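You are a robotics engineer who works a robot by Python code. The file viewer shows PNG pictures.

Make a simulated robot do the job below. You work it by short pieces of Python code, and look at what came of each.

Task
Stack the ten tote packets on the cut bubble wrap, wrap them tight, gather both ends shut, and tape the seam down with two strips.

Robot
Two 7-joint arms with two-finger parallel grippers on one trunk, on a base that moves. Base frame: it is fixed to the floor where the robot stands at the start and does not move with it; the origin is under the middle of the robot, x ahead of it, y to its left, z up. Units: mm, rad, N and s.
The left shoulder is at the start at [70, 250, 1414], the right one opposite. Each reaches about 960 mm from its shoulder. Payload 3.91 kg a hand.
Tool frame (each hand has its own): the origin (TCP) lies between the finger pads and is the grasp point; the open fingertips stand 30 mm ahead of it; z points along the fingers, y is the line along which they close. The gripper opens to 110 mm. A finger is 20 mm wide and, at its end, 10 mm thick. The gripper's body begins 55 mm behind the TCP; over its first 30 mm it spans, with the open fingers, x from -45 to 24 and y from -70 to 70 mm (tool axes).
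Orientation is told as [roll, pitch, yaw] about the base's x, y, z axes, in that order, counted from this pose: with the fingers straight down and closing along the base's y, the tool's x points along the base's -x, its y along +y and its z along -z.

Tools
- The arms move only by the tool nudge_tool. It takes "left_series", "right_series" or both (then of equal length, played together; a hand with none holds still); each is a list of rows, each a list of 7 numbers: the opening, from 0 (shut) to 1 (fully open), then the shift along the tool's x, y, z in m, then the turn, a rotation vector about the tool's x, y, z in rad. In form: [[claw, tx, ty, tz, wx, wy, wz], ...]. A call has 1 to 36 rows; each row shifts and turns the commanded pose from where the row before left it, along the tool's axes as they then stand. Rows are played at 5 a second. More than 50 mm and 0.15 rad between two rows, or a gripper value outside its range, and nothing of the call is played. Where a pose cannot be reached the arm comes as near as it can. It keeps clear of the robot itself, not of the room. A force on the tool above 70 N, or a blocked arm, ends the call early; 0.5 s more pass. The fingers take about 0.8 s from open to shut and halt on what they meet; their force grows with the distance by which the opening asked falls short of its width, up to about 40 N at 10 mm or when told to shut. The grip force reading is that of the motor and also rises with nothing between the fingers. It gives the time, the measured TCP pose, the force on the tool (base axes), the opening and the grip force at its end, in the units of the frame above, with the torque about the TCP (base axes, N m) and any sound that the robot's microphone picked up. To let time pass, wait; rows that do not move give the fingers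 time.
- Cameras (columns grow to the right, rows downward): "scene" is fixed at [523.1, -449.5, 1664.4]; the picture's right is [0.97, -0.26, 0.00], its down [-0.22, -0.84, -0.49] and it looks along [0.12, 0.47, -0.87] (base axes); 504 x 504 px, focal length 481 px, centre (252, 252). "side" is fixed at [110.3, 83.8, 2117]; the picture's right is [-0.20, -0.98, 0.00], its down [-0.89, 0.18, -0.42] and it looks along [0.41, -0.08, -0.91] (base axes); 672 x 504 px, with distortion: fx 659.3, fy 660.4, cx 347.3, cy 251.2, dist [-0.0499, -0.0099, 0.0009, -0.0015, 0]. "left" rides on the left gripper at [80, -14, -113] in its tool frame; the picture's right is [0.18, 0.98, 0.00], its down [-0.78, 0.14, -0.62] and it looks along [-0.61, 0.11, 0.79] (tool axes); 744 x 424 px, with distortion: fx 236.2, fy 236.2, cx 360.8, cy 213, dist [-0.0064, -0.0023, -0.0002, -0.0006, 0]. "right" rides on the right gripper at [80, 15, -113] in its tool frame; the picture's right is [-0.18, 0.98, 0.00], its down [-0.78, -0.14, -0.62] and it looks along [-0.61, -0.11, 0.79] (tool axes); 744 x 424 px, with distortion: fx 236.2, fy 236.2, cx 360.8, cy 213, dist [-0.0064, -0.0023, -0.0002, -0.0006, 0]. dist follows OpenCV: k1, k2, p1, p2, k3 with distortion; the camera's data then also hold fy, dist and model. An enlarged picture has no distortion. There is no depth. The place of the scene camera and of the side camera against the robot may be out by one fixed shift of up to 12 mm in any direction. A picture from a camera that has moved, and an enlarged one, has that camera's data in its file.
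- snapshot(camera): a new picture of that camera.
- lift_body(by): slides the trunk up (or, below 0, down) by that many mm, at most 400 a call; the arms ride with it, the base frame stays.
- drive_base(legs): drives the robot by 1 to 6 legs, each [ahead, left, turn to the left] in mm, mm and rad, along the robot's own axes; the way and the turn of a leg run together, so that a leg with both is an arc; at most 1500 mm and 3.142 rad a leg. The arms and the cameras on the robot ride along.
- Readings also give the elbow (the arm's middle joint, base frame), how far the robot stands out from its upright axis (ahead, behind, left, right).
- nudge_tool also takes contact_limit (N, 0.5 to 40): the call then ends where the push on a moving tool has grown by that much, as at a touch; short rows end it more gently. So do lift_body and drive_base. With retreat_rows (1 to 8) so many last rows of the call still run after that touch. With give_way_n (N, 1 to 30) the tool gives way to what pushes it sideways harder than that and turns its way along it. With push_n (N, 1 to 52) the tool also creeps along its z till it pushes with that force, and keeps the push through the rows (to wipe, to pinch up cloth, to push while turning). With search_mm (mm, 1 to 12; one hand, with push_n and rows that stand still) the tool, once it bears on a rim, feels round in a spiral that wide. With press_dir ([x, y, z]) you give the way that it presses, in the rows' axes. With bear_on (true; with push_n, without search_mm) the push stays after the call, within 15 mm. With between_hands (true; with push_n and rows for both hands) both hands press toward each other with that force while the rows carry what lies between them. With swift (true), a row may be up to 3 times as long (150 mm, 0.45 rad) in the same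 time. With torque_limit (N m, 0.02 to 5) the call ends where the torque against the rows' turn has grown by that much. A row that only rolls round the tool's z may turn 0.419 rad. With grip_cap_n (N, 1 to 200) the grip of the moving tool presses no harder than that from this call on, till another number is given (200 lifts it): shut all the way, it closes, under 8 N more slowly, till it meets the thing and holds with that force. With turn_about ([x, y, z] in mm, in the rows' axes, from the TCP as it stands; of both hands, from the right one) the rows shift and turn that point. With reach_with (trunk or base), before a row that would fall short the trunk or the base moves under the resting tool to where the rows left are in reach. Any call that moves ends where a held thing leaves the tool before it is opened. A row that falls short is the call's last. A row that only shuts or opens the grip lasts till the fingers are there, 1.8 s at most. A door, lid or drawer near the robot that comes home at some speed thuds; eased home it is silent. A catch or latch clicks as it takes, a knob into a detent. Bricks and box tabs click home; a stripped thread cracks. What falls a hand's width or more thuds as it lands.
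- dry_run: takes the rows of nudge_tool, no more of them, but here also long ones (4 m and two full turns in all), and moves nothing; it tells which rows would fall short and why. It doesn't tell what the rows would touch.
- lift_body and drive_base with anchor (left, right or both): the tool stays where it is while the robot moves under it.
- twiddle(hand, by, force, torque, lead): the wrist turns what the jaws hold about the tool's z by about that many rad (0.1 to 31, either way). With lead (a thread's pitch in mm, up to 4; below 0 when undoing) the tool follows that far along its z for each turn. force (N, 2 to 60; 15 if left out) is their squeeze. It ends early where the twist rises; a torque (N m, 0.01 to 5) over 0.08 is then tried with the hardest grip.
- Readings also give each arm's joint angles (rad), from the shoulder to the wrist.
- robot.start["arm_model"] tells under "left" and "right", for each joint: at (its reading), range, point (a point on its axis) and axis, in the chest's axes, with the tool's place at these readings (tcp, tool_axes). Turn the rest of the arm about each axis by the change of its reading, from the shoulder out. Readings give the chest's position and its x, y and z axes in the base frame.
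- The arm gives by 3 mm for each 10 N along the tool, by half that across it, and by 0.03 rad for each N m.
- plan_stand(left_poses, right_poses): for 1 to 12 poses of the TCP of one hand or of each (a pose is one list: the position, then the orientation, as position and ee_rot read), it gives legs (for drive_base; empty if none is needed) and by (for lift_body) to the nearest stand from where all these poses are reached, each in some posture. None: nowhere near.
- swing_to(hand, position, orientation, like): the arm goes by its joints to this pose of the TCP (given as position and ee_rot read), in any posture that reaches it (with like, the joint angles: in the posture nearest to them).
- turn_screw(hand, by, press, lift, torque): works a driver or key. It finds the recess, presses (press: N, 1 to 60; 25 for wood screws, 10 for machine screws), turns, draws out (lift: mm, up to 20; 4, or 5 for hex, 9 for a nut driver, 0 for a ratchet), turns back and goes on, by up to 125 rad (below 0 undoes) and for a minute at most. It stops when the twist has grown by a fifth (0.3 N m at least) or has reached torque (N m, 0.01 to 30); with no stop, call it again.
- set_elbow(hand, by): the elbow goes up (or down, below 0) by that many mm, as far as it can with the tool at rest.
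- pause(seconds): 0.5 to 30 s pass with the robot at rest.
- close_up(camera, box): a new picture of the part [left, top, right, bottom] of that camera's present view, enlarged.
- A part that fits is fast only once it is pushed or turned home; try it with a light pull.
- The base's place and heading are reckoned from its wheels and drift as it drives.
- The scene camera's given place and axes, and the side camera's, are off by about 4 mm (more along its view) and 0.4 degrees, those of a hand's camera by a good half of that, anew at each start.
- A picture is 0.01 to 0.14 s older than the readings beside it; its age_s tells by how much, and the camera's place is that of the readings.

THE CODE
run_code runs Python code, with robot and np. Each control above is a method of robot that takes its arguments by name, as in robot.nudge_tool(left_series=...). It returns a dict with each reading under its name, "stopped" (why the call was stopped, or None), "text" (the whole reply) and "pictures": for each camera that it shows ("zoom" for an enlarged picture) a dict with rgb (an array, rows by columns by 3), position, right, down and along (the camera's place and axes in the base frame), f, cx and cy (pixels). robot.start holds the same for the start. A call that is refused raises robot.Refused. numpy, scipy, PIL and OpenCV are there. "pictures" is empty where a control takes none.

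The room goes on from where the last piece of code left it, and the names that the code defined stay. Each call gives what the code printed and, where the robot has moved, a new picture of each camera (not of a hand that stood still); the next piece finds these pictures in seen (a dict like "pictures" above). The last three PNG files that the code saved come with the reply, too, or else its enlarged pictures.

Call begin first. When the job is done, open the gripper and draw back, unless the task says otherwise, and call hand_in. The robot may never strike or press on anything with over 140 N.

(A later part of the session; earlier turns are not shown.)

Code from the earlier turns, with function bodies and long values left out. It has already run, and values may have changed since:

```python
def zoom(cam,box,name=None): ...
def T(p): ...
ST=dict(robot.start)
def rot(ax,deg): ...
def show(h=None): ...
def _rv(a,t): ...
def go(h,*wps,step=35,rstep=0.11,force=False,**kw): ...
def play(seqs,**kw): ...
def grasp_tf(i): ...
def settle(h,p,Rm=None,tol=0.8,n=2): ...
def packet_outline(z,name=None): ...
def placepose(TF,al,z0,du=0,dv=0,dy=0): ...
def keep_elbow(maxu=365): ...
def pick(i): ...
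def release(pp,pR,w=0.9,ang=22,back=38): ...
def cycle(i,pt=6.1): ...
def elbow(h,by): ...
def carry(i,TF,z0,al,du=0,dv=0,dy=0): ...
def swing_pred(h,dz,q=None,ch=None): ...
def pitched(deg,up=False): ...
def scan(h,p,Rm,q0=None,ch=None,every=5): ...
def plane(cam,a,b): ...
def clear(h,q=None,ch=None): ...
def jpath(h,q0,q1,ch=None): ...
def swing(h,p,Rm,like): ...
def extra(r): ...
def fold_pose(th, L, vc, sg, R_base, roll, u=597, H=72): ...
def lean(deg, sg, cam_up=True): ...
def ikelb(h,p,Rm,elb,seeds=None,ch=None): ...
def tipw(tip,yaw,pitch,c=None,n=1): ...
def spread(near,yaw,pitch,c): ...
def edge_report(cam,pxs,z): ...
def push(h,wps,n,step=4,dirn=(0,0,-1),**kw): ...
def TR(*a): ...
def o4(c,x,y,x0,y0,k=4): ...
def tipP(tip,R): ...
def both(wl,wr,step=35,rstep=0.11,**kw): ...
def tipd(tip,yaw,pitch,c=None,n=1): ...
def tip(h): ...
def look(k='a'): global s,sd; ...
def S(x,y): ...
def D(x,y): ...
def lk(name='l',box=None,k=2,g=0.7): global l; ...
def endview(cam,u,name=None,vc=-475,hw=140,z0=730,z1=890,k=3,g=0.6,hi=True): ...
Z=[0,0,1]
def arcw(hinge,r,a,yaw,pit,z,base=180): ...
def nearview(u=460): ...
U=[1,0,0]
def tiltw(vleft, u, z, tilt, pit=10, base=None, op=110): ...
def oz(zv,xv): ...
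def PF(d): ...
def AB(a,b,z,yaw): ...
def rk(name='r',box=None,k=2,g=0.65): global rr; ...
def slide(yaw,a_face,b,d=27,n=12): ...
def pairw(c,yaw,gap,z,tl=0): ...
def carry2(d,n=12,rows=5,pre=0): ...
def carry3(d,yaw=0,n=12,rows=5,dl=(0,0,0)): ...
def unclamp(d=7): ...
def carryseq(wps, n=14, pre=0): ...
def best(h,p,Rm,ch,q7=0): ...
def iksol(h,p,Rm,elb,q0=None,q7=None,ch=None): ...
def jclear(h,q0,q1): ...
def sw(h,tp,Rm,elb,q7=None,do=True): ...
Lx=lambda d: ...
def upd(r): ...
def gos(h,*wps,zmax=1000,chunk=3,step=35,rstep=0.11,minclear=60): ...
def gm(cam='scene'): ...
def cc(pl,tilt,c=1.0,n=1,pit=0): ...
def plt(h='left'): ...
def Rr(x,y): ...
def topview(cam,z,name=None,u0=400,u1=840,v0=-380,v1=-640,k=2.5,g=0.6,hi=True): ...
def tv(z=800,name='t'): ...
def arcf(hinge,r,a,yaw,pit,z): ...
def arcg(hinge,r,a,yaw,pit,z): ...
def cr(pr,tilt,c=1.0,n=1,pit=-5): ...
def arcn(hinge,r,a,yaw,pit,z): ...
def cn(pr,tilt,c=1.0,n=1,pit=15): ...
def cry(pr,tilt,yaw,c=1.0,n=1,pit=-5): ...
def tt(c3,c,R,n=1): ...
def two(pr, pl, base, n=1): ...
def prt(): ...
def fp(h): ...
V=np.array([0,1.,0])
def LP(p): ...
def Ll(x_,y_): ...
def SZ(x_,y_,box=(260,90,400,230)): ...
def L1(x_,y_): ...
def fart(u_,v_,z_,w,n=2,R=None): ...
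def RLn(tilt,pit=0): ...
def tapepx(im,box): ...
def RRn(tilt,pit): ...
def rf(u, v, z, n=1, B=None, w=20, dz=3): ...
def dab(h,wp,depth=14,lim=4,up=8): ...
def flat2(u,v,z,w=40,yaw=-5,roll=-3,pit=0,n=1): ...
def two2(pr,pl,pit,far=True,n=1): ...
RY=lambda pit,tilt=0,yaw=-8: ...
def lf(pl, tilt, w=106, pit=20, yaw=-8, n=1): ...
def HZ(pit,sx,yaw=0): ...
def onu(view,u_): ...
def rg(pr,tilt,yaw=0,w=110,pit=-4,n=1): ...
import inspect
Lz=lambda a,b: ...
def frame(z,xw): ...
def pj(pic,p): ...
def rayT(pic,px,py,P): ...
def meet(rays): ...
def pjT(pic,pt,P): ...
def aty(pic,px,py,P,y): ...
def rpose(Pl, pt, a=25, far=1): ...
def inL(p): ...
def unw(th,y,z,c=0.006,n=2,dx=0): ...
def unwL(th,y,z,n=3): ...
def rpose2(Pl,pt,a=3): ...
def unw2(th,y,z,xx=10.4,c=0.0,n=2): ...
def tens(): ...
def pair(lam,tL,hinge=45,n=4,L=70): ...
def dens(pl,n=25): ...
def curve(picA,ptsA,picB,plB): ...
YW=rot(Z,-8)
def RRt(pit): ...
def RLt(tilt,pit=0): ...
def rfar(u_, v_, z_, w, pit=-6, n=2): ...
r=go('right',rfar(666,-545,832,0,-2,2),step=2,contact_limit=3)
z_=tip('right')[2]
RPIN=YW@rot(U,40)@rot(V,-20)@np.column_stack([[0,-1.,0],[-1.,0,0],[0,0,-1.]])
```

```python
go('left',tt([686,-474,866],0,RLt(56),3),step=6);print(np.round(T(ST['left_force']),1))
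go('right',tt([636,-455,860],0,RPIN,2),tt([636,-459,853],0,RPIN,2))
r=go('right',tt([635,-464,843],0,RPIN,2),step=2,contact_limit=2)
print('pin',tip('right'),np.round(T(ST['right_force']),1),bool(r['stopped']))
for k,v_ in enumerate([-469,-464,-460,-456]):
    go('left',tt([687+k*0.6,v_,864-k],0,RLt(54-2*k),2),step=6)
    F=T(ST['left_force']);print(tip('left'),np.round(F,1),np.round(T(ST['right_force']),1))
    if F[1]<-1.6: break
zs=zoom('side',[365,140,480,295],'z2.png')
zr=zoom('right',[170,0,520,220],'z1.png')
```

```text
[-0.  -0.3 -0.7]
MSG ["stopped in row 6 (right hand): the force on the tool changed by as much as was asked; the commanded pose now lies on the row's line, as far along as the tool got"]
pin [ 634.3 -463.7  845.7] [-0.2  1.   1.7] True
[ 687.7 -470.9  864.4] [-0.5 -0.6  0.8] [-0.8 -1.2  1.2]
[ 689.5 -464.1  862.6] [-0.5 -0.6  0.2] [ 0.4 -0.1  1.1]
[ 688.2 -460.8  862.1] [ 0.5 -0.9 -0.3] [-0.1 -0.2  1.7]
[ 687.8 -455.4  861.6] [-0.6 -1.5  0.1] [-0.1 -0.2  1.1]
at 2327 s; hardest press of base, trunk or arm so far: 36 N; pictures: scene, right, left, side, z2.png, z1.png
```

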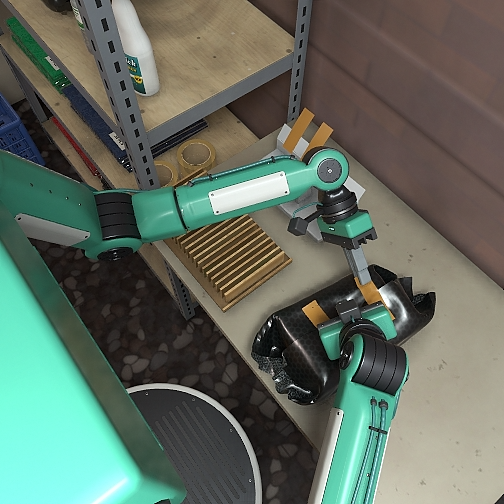

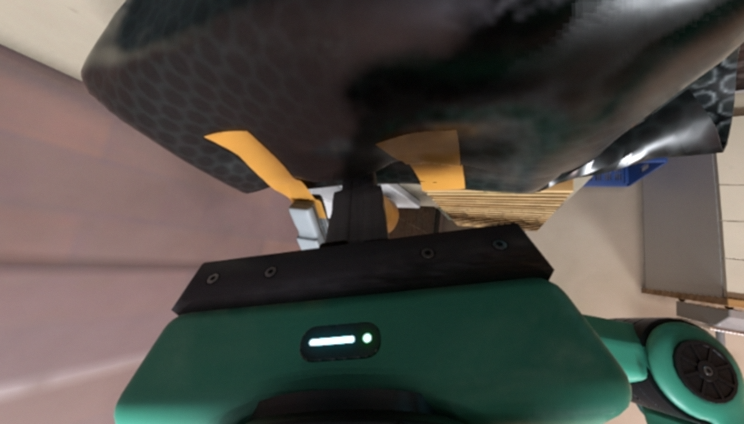

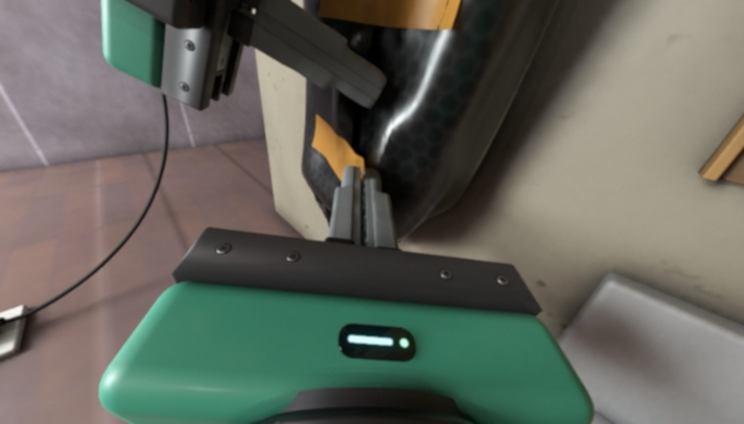

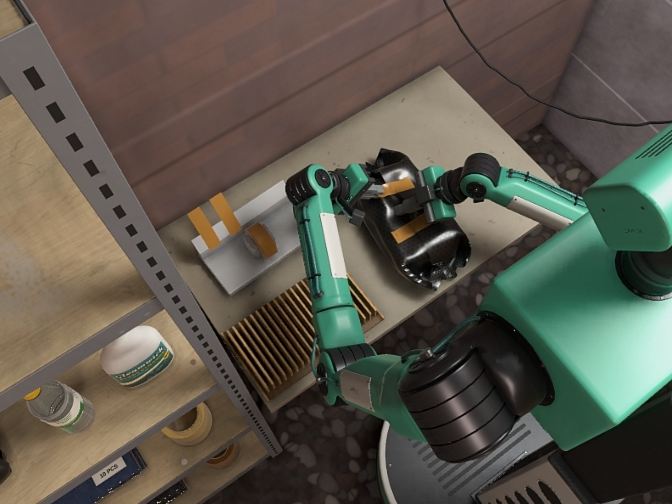

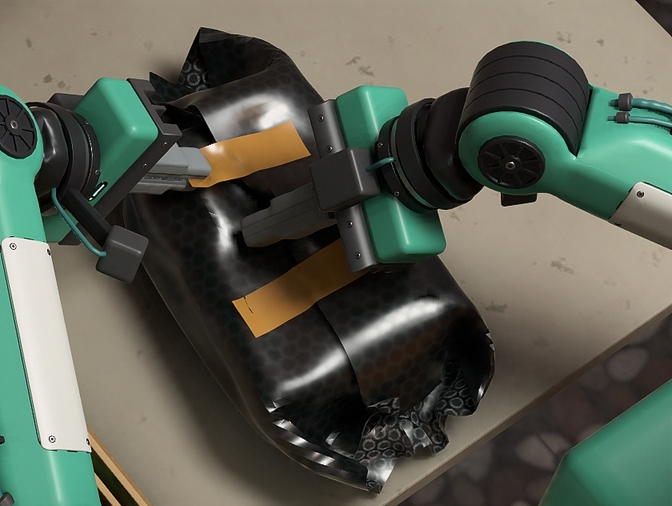

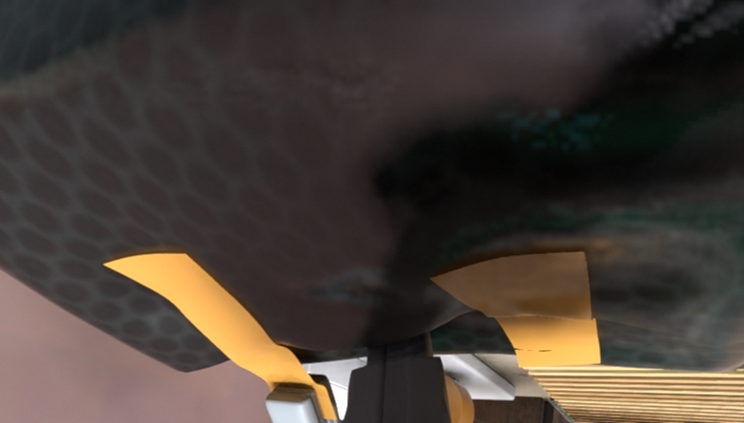

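```python
go('left',tt([688,-455,855],0,RLt(44),3),step=6)
r=go('left',tt([688,-455,840],0,RLt(44),2),step=2,contact_limit=2.2)
print('land',tip('left'),np.round(T(ST['left_force']),1),bool(r['stopped']))
zL=tip('left')[2]
both([tt([688,-455,zL],0,RLt(44),2),tt([688,-455,zL-1],0,RLt(38),4)],[tt([634,-466,872],0,RPIN,2),tt([634,-560,905],0,RPIN,4)])
both([tt([688,-455,zL-4],0,RLt(18,8),4),tt([688,-455,zL-6.5],0,RLt(0,10),4)],[tt([640,-630,930],0.2,RPIN,8)])
print(tip('left'),np.round(T(ST['left_force']),1));show('left');show('right')
zs=zoom('scene',[320,255,420,355],'z2.png')
zl=zoom('left',[230,60,500,260],'z3.png')
zr=zoom('right',[230,20,520,220],'z1.png')
```

```text
MSG ["stopped in row 8 (left hand): the force on the tool changed by as much as was asked; the commanded pose now lies on the row's line, as far along as the tool got"]
land [ 688.2 -455.5  844.2] [-1.1 -0.3  2. ] True
[ 685.6 -455.5  838.8] [-0.3 -1.2  2.8]
left p [ 680.5 -454.8  868.3] z [0.17, -0.02, -0.98] y [0.14, 0.99, 0.0] w 1.5 g 40.0 F [-0.3 -1.2  2.8] elb [ 405.6 -172.   994.7] q [0.53, 0.05, -0.86, 1.48, 0.31, -1.66, 0.72] {}
right p [ 628.7 -649.3  952.5] z [0.42, 0.55, -0.72] y [-0.9, 0.35, -0.26] w 22.0 g 0.0 F [-0.8  0.2 -0.3] elb [ 219.3 -911.3 1009.2] q [0.02, 0.64, -0.26, 2.05, 0.97, -1.13, -0.85] {'lamp': 25, 'cable': 62}
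at 2334 s; hardest press of base, trunk or arm so far: 36 N; pictures: scene, right, left, side, z2.png, z3.png, z1.png
```

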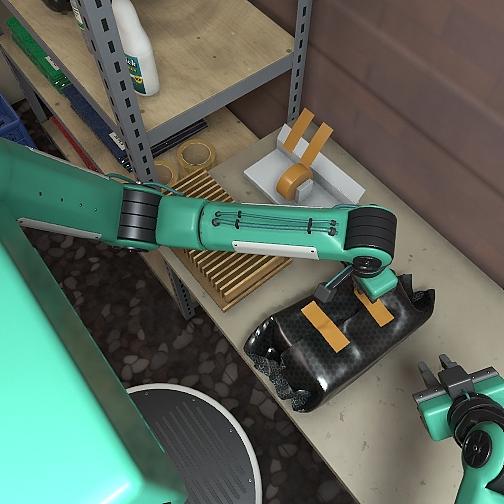

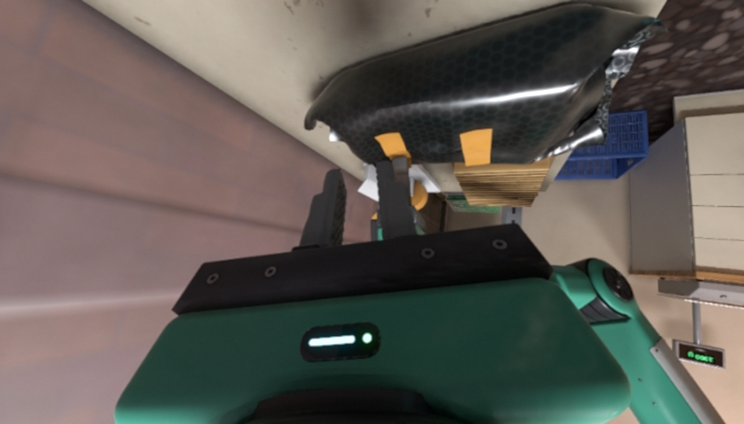

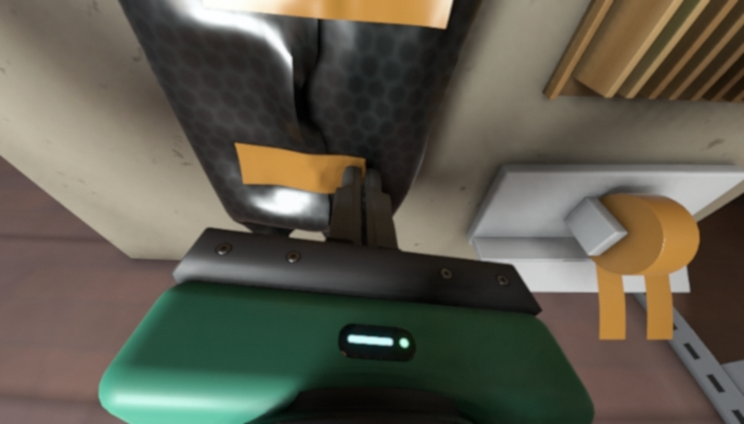

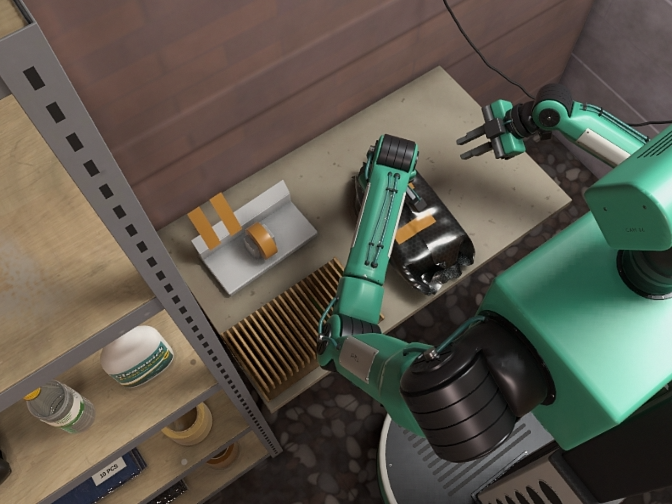

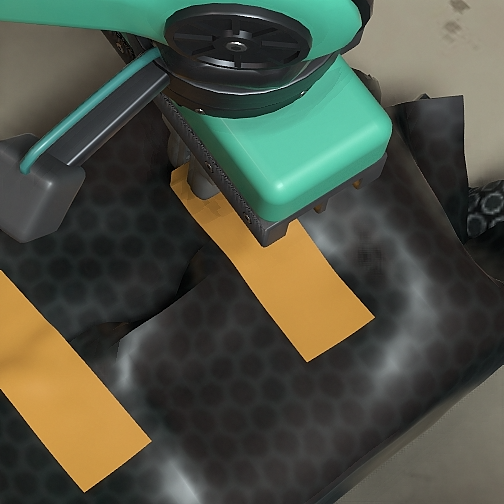

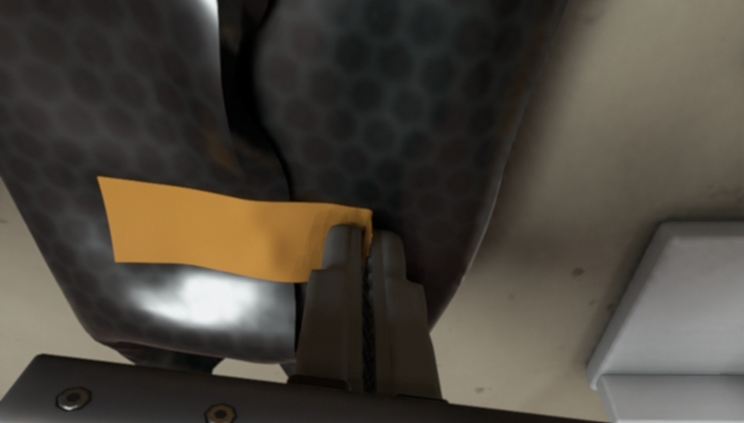

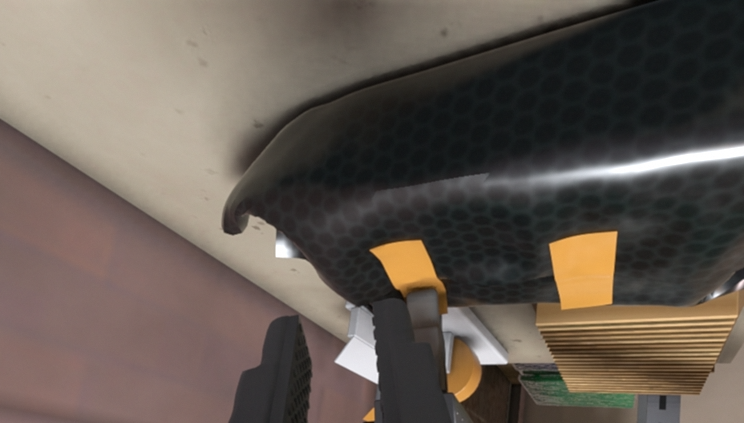

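```python
BB=rot(Z,-6)@pitched(8)
def rf2(u_,v_,z_,w=22,dz=3,n=1): return two([u_,v_,z_],[u_,v_+w,z_+dz],BB,n)
z_=838.5
go('left',rf2(685.5,-456,z_,8,0.8,2),rf2(685.5,-456,z_,22,3,3),rf2(686,-446,z_-0.5,22,3,2),rf2(687,-436,z_-1.5,22,2,2),rf2(688,-430,z_-3,22,1,2))
print(np.round(T(ST['left_force']),1))
go('left',rf2(688,-430,z_+22,22,1,2))
show('left')
zl=zoom('left',[200,60,470,260],'z3.png')
look('a')
```

```text
[-0.2 -1.8  5.1]
left p [ 684.4 -420.4  890.4] z [0.14, 0.04, -0.99] y [0.1, 0.99, 0.05] w 21.6 g 0.1 F [ 0.4 -0.6  0.6] elb [ 414.3 -160.1 1001.5] q [0.54, 0.09, -0.82, 1.54, 0.33, -1.77, 0.72] {}
at 2338 s; hardest press of base, trunk or arm so far: 36 N; pictures: scene, left, side, z3.png, a.png
```

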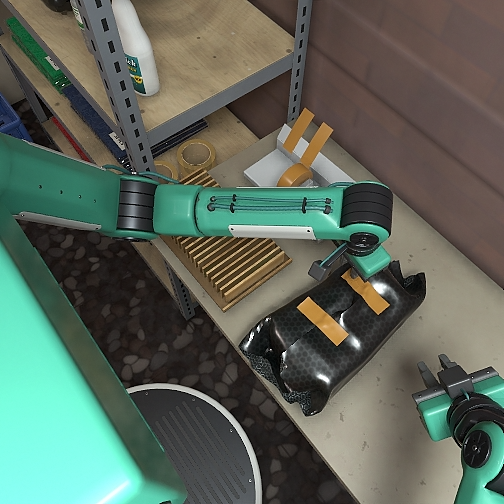

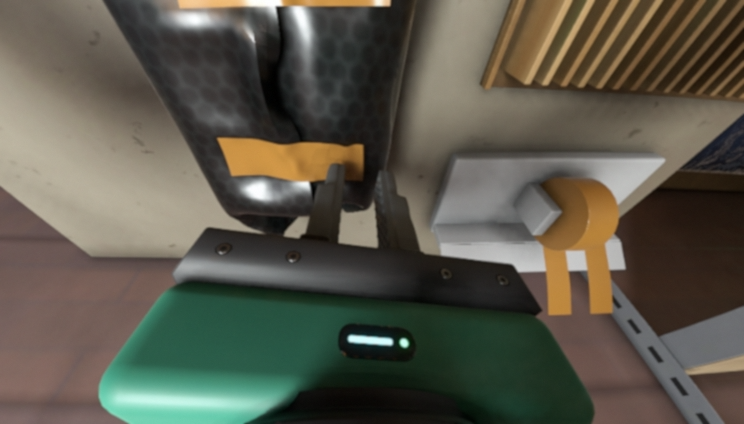

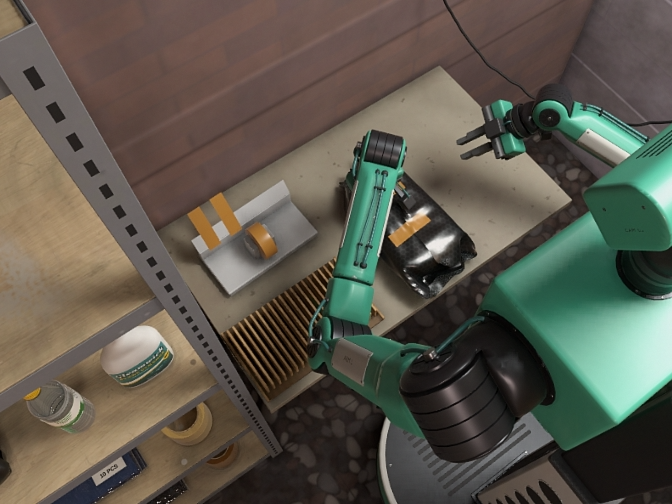

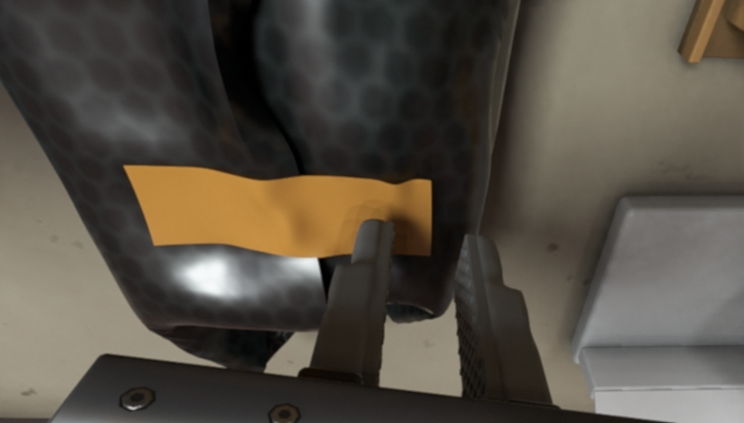

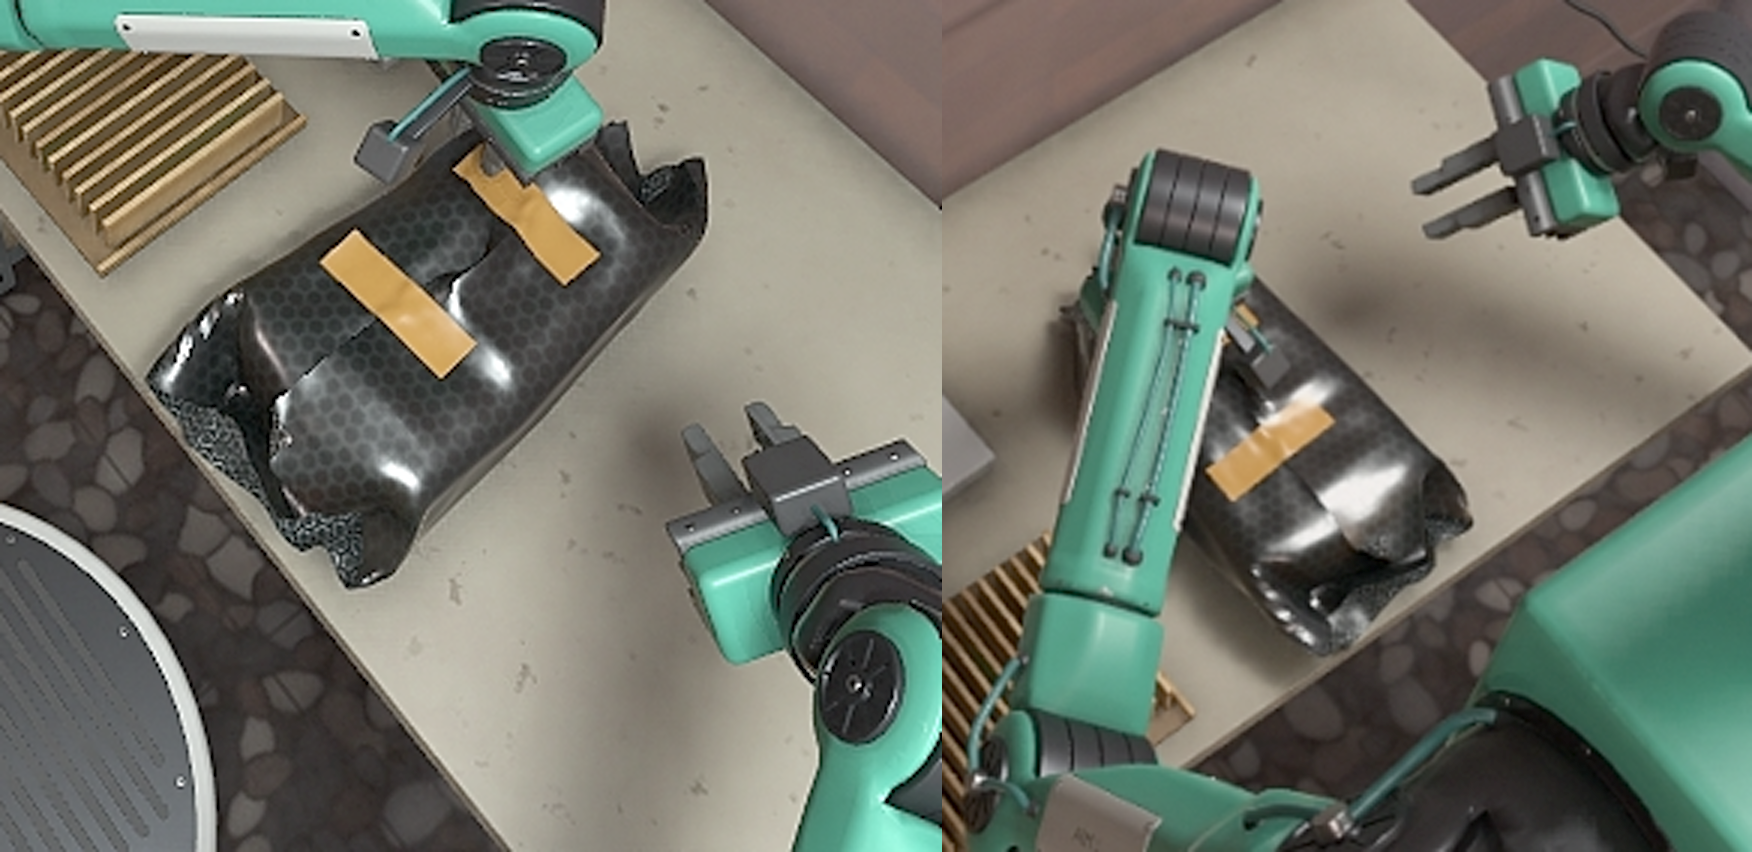

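```python
gos('left',tt([680,-400,900],0.3,pitched(10),2),tt([600,-335,925],0.4,pitched(15),2),zmax=960)
look('a');tv(835,'t')
z1=zoom('scene',[232,300,352,420],'z1.png')
show('left');show('right')
```

```text
left p [ 594.3 -333.4  953.1] z [0.26, 0.01, -0.97] y [0.0, 1.0, 0.01] w 43.7 g 0.0 F [ 0.5 -0.3  0.8] elb [ 282.2 -151.2  946.3] q [0.18, 0.09, -0.52, 2.07, 0.03, -1.95, 0.54] {}
right p [ 628.3 -649.6  953.2] z [0.42, 0.55, -0.72] y [-0.9, 0.35, -0.26] w 22.0 g 0.0 F [ 0.5 -0.6  0.4] elb [ 217.5 -907.3 1010.4] q [0.02, 0.63, -0.26, 2.04, 0.97, -1.13, -0.85] {'lamp': 25, 'cable': 62}
at 2341 s; hardest press of base, trunk or arm so far: 36 N; pictures: scene, left, side, a.png, t.png, z1.png
```

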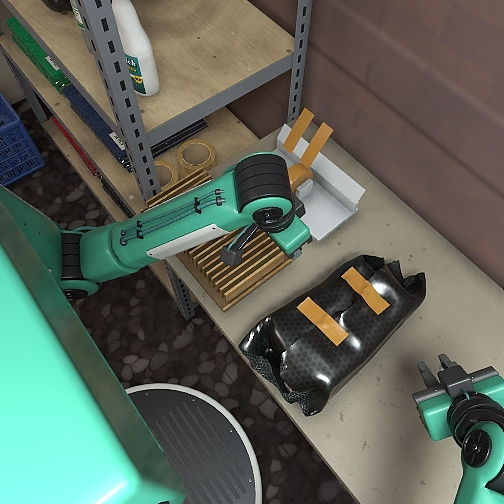

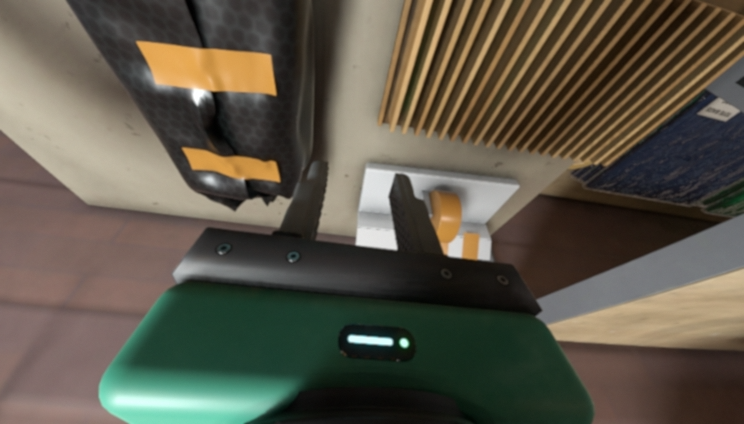

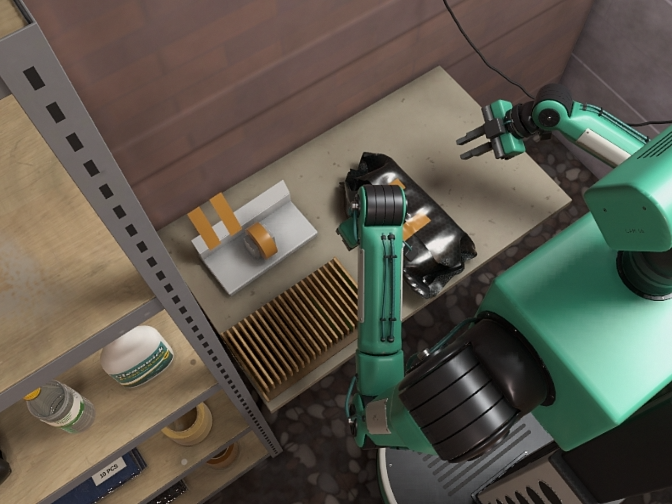

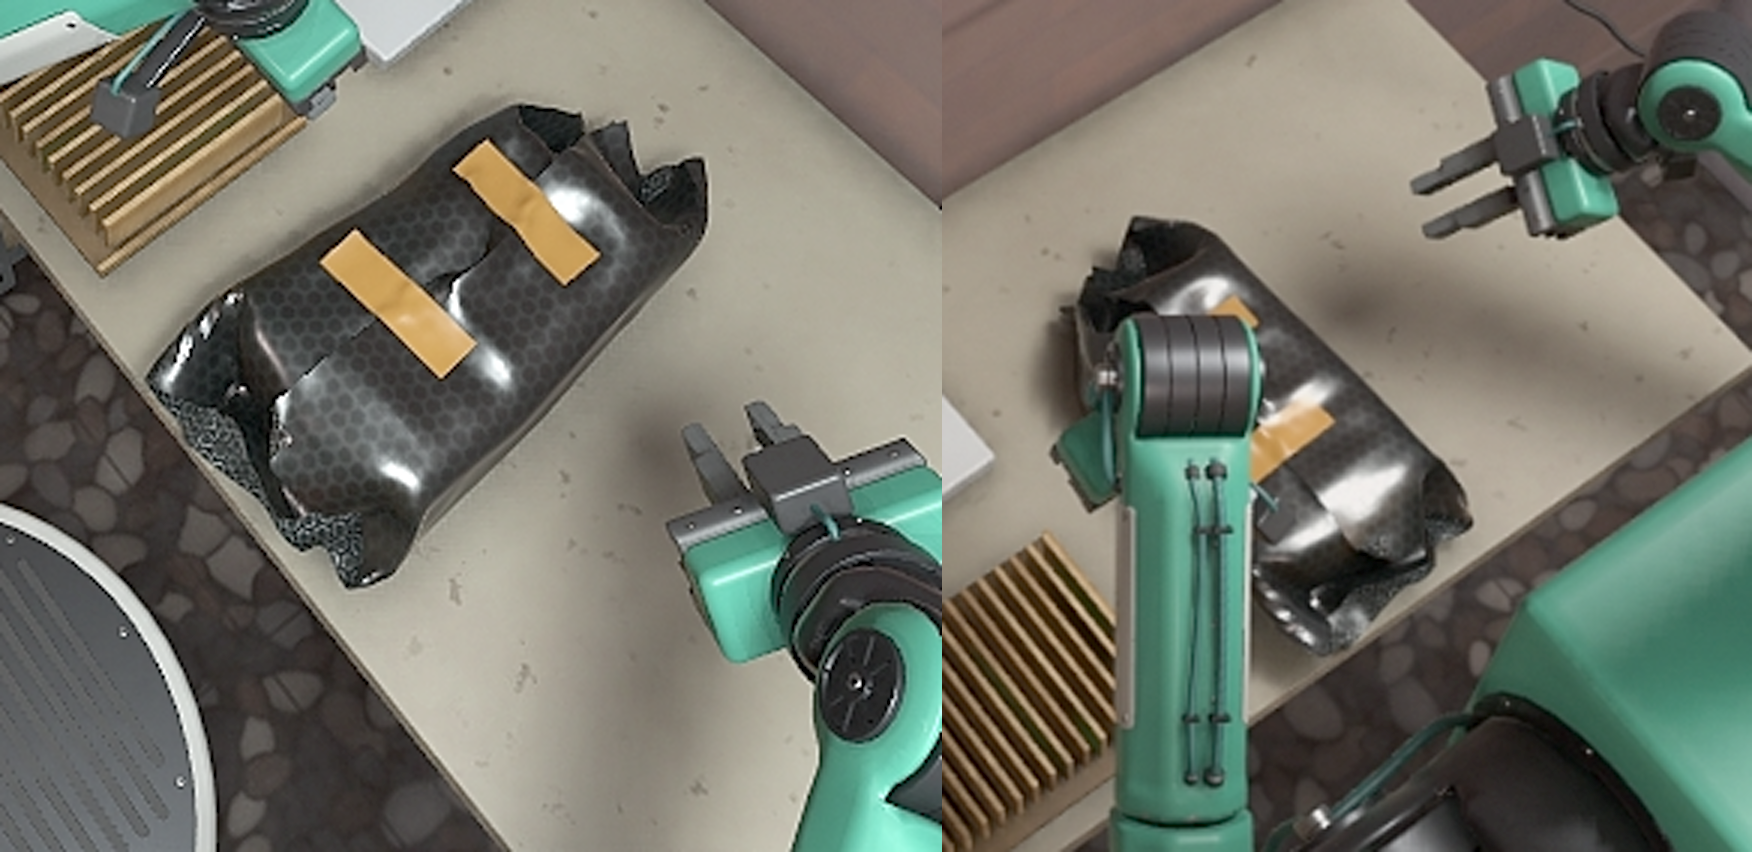

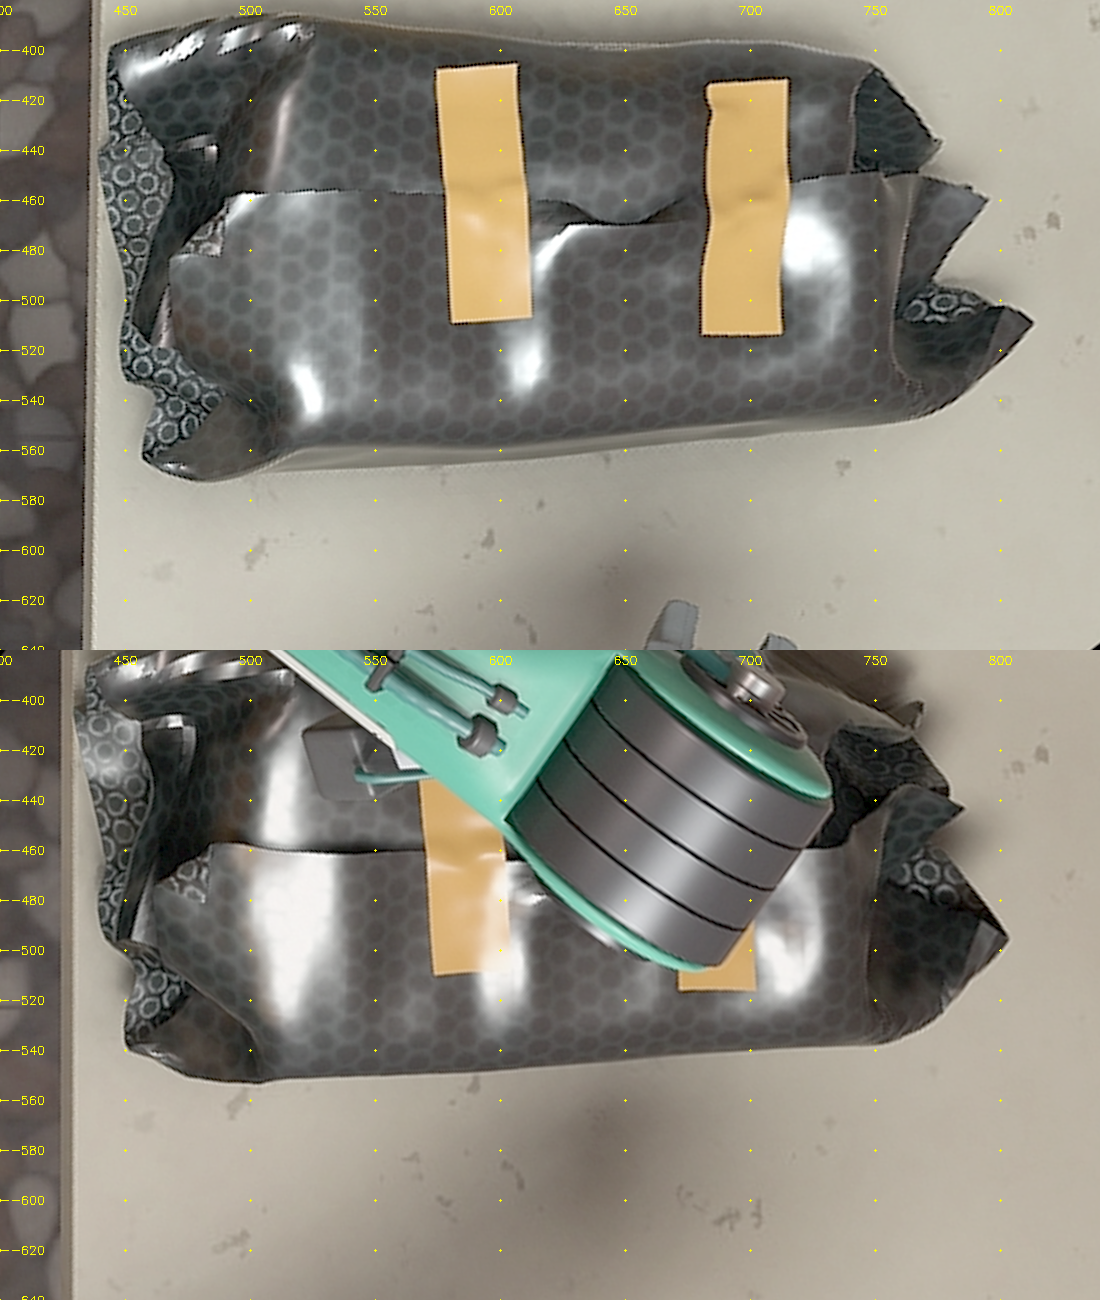

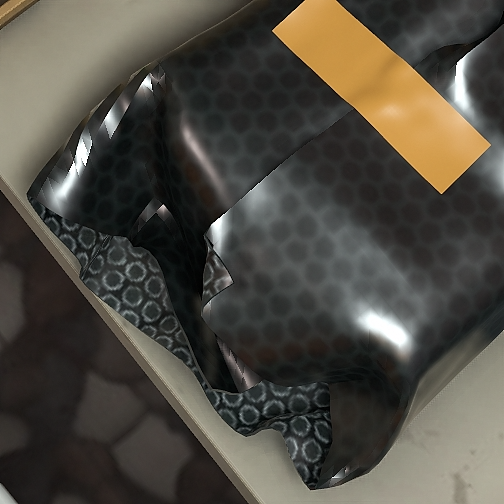

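```python
print('near L ear',TR(S(149,378),D(1312,652)),TR(S(160,398),D(1330,652)))
print('near R ear',TR(S(350,587),D(1468,532)),TR(S(338,570),D(1450,535)))
print('top panel corner',TR(S(290,393),D(1340,530)),TR(S(270,460),D(1365,555)))
print('L fold',TR(S(240,293),D(1255,570)),'R fold',TR(S(418,510),D(1430,462)))
print('far R ear',TR(S(702,157),D(1133,217)),'mid',TR(S(627,122),D(1085,268)),'far L',TR(S(583,115),D(1065,308)))
print('strip2',TR(S(600,257),D(1233,297)),TR(S(567,285),D(1258,322)))
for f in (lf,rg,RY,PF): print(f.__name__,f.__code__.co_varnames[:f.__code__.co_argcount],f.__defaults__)
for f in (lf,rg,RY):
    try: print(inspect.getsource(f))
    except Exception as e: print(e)
tv(775,'t')
```

```text
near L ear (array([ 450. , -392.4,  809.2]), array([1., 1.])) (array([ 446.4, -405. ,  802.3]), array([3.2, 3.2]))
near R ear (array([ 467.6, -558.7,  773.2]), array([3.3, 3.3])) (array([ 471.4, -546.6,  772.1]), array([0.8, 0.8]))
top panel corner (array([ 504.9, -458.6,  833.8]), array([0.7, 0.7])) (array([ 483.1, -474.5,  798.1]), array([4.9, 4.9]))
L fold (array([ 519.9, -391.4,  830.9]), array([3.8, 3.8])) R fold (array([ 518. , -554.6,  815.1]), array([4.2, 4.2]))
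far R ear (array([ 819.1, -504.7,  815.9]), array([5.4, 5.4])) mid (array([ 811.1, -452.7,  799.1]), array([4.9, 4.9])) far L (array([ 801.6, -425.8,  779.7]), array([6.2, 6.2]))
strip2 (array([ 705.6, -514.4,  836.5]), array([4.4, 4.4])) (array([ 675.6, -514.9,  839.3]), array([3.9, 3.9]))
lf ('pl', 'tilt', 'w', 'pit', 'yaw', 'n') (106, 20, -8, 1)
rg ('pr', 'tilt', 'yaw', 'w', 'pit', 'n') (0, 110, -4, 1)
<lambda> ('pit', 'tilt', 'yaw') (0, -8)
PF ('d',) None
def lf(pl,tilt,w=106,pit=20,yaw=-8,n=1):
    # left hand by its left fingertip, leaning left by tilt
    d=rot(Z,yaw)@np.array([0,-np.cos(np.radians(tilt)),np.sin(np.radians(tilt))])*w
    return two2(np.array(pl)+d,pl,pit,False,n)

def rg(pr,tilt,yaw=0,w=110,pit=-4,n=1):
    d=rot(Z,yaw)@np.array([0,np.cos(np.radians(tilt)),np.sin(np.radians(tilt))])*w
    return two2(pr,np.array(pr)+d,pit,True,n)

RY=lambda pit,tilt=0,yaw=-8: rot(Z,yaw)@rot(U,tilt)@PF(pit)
at 2341 s; hardest press of base, trunk or arm so far: 36 N; pictures: t.png
```

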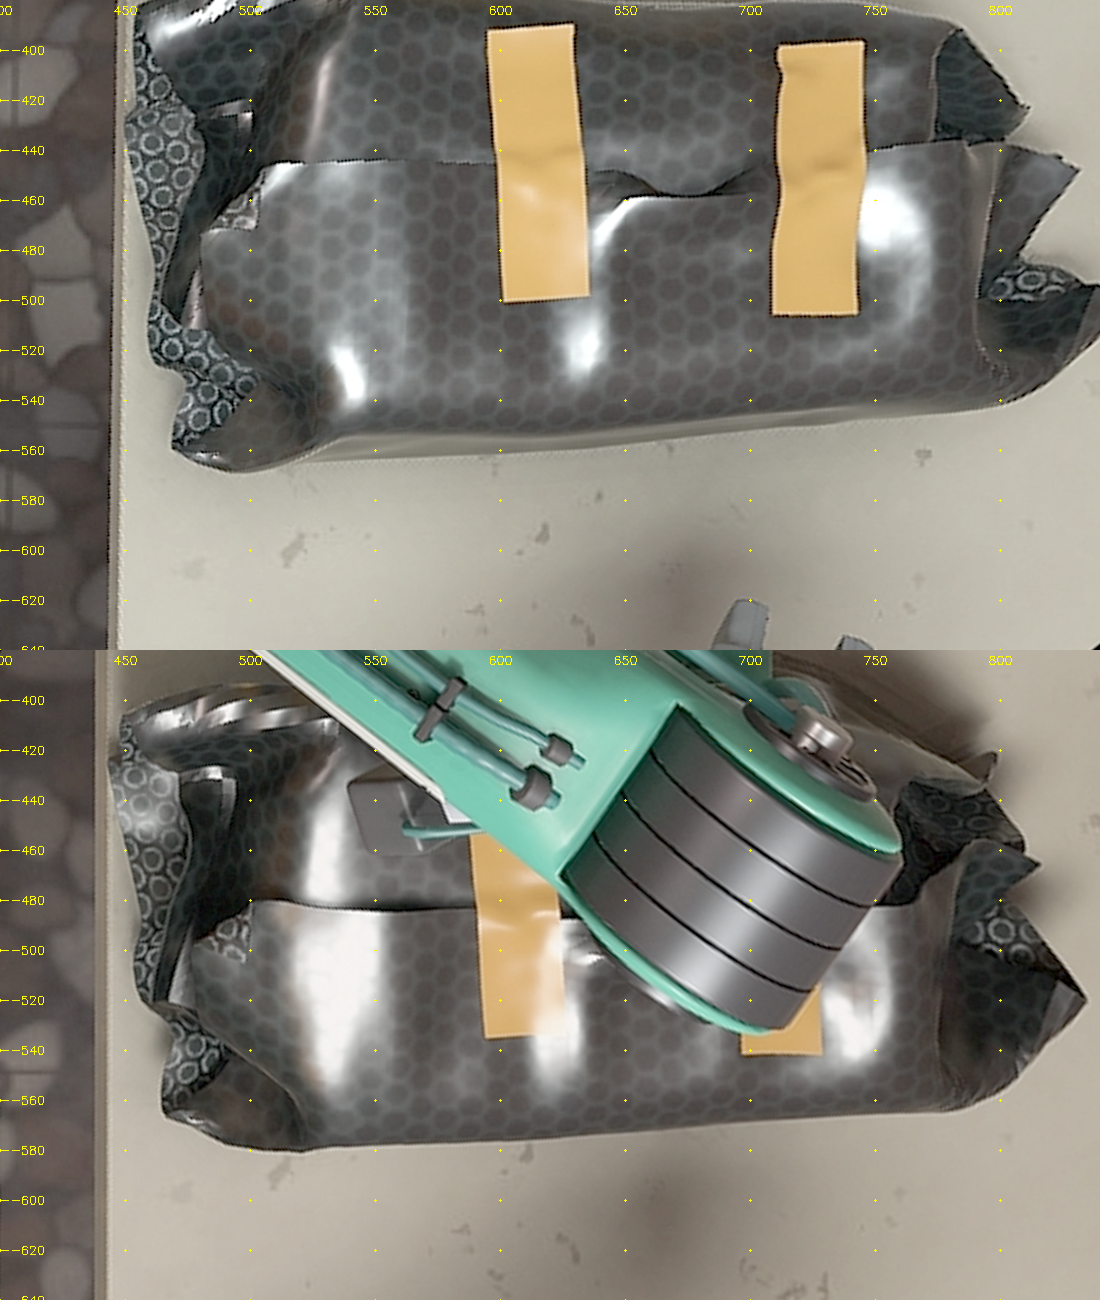

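```python
gos('left',tt([540,-345,915],1.0,pitched(15),2),zmax=960)
e=T(ST['right_elbow']);elbow('right',-30)
gos('right',tt([690,-640,930],0.5,RRt(0),2),tt([750,-620,915],1.0,RY(-6,10,0),2),rg([786,-566,860],23,2,110,-4,2),zmax=1030)
show('right')
gos('right',rg([786,-560,800],23,2,110,-4,3),zmax=1030,step=20)
r=go('right',rg([786,-558,773],23,2,110,-4,3),step=8,contact_limit=4)
print(fp('right'),r['stopped']);show('right')
look('a');rk('r')
```

```text
right p [ 787.3 -526.7  908. ] z [-0.09, 0.38, -0.92] y [0.03, -0.92, -0.39] w 110.0 g 0.0 F [0.2 0.6 0.5] elb [ 464.6 -748.4 1049. ] q [0.72, 0.21, -0.59, 1.18, 0.92, -1.61, -2.71] {'wall': 38}
(array([ 784.9, -555.6,  773.7]), array([ 781.2, -454.5,  817.1])) None
right p [ 785.6 -516.8  822.9] z [-0.09, 0.39, -0.92] y [0.03, -0.92, -0.39] w 110.0 g 0.1 F [ 0.3 -0.3  0.5] elb [ 457.8 -725.3 1036.6] q [0.69, 0.15, -0.63, 0.98, 0.89, -1.44, -2.83] {'table': 86, 'wall': 40}
at 2361 s; hardest press of base, trunk or arm so far: 36 N; pictures: scene, right, left, side, a.png, r.png
```

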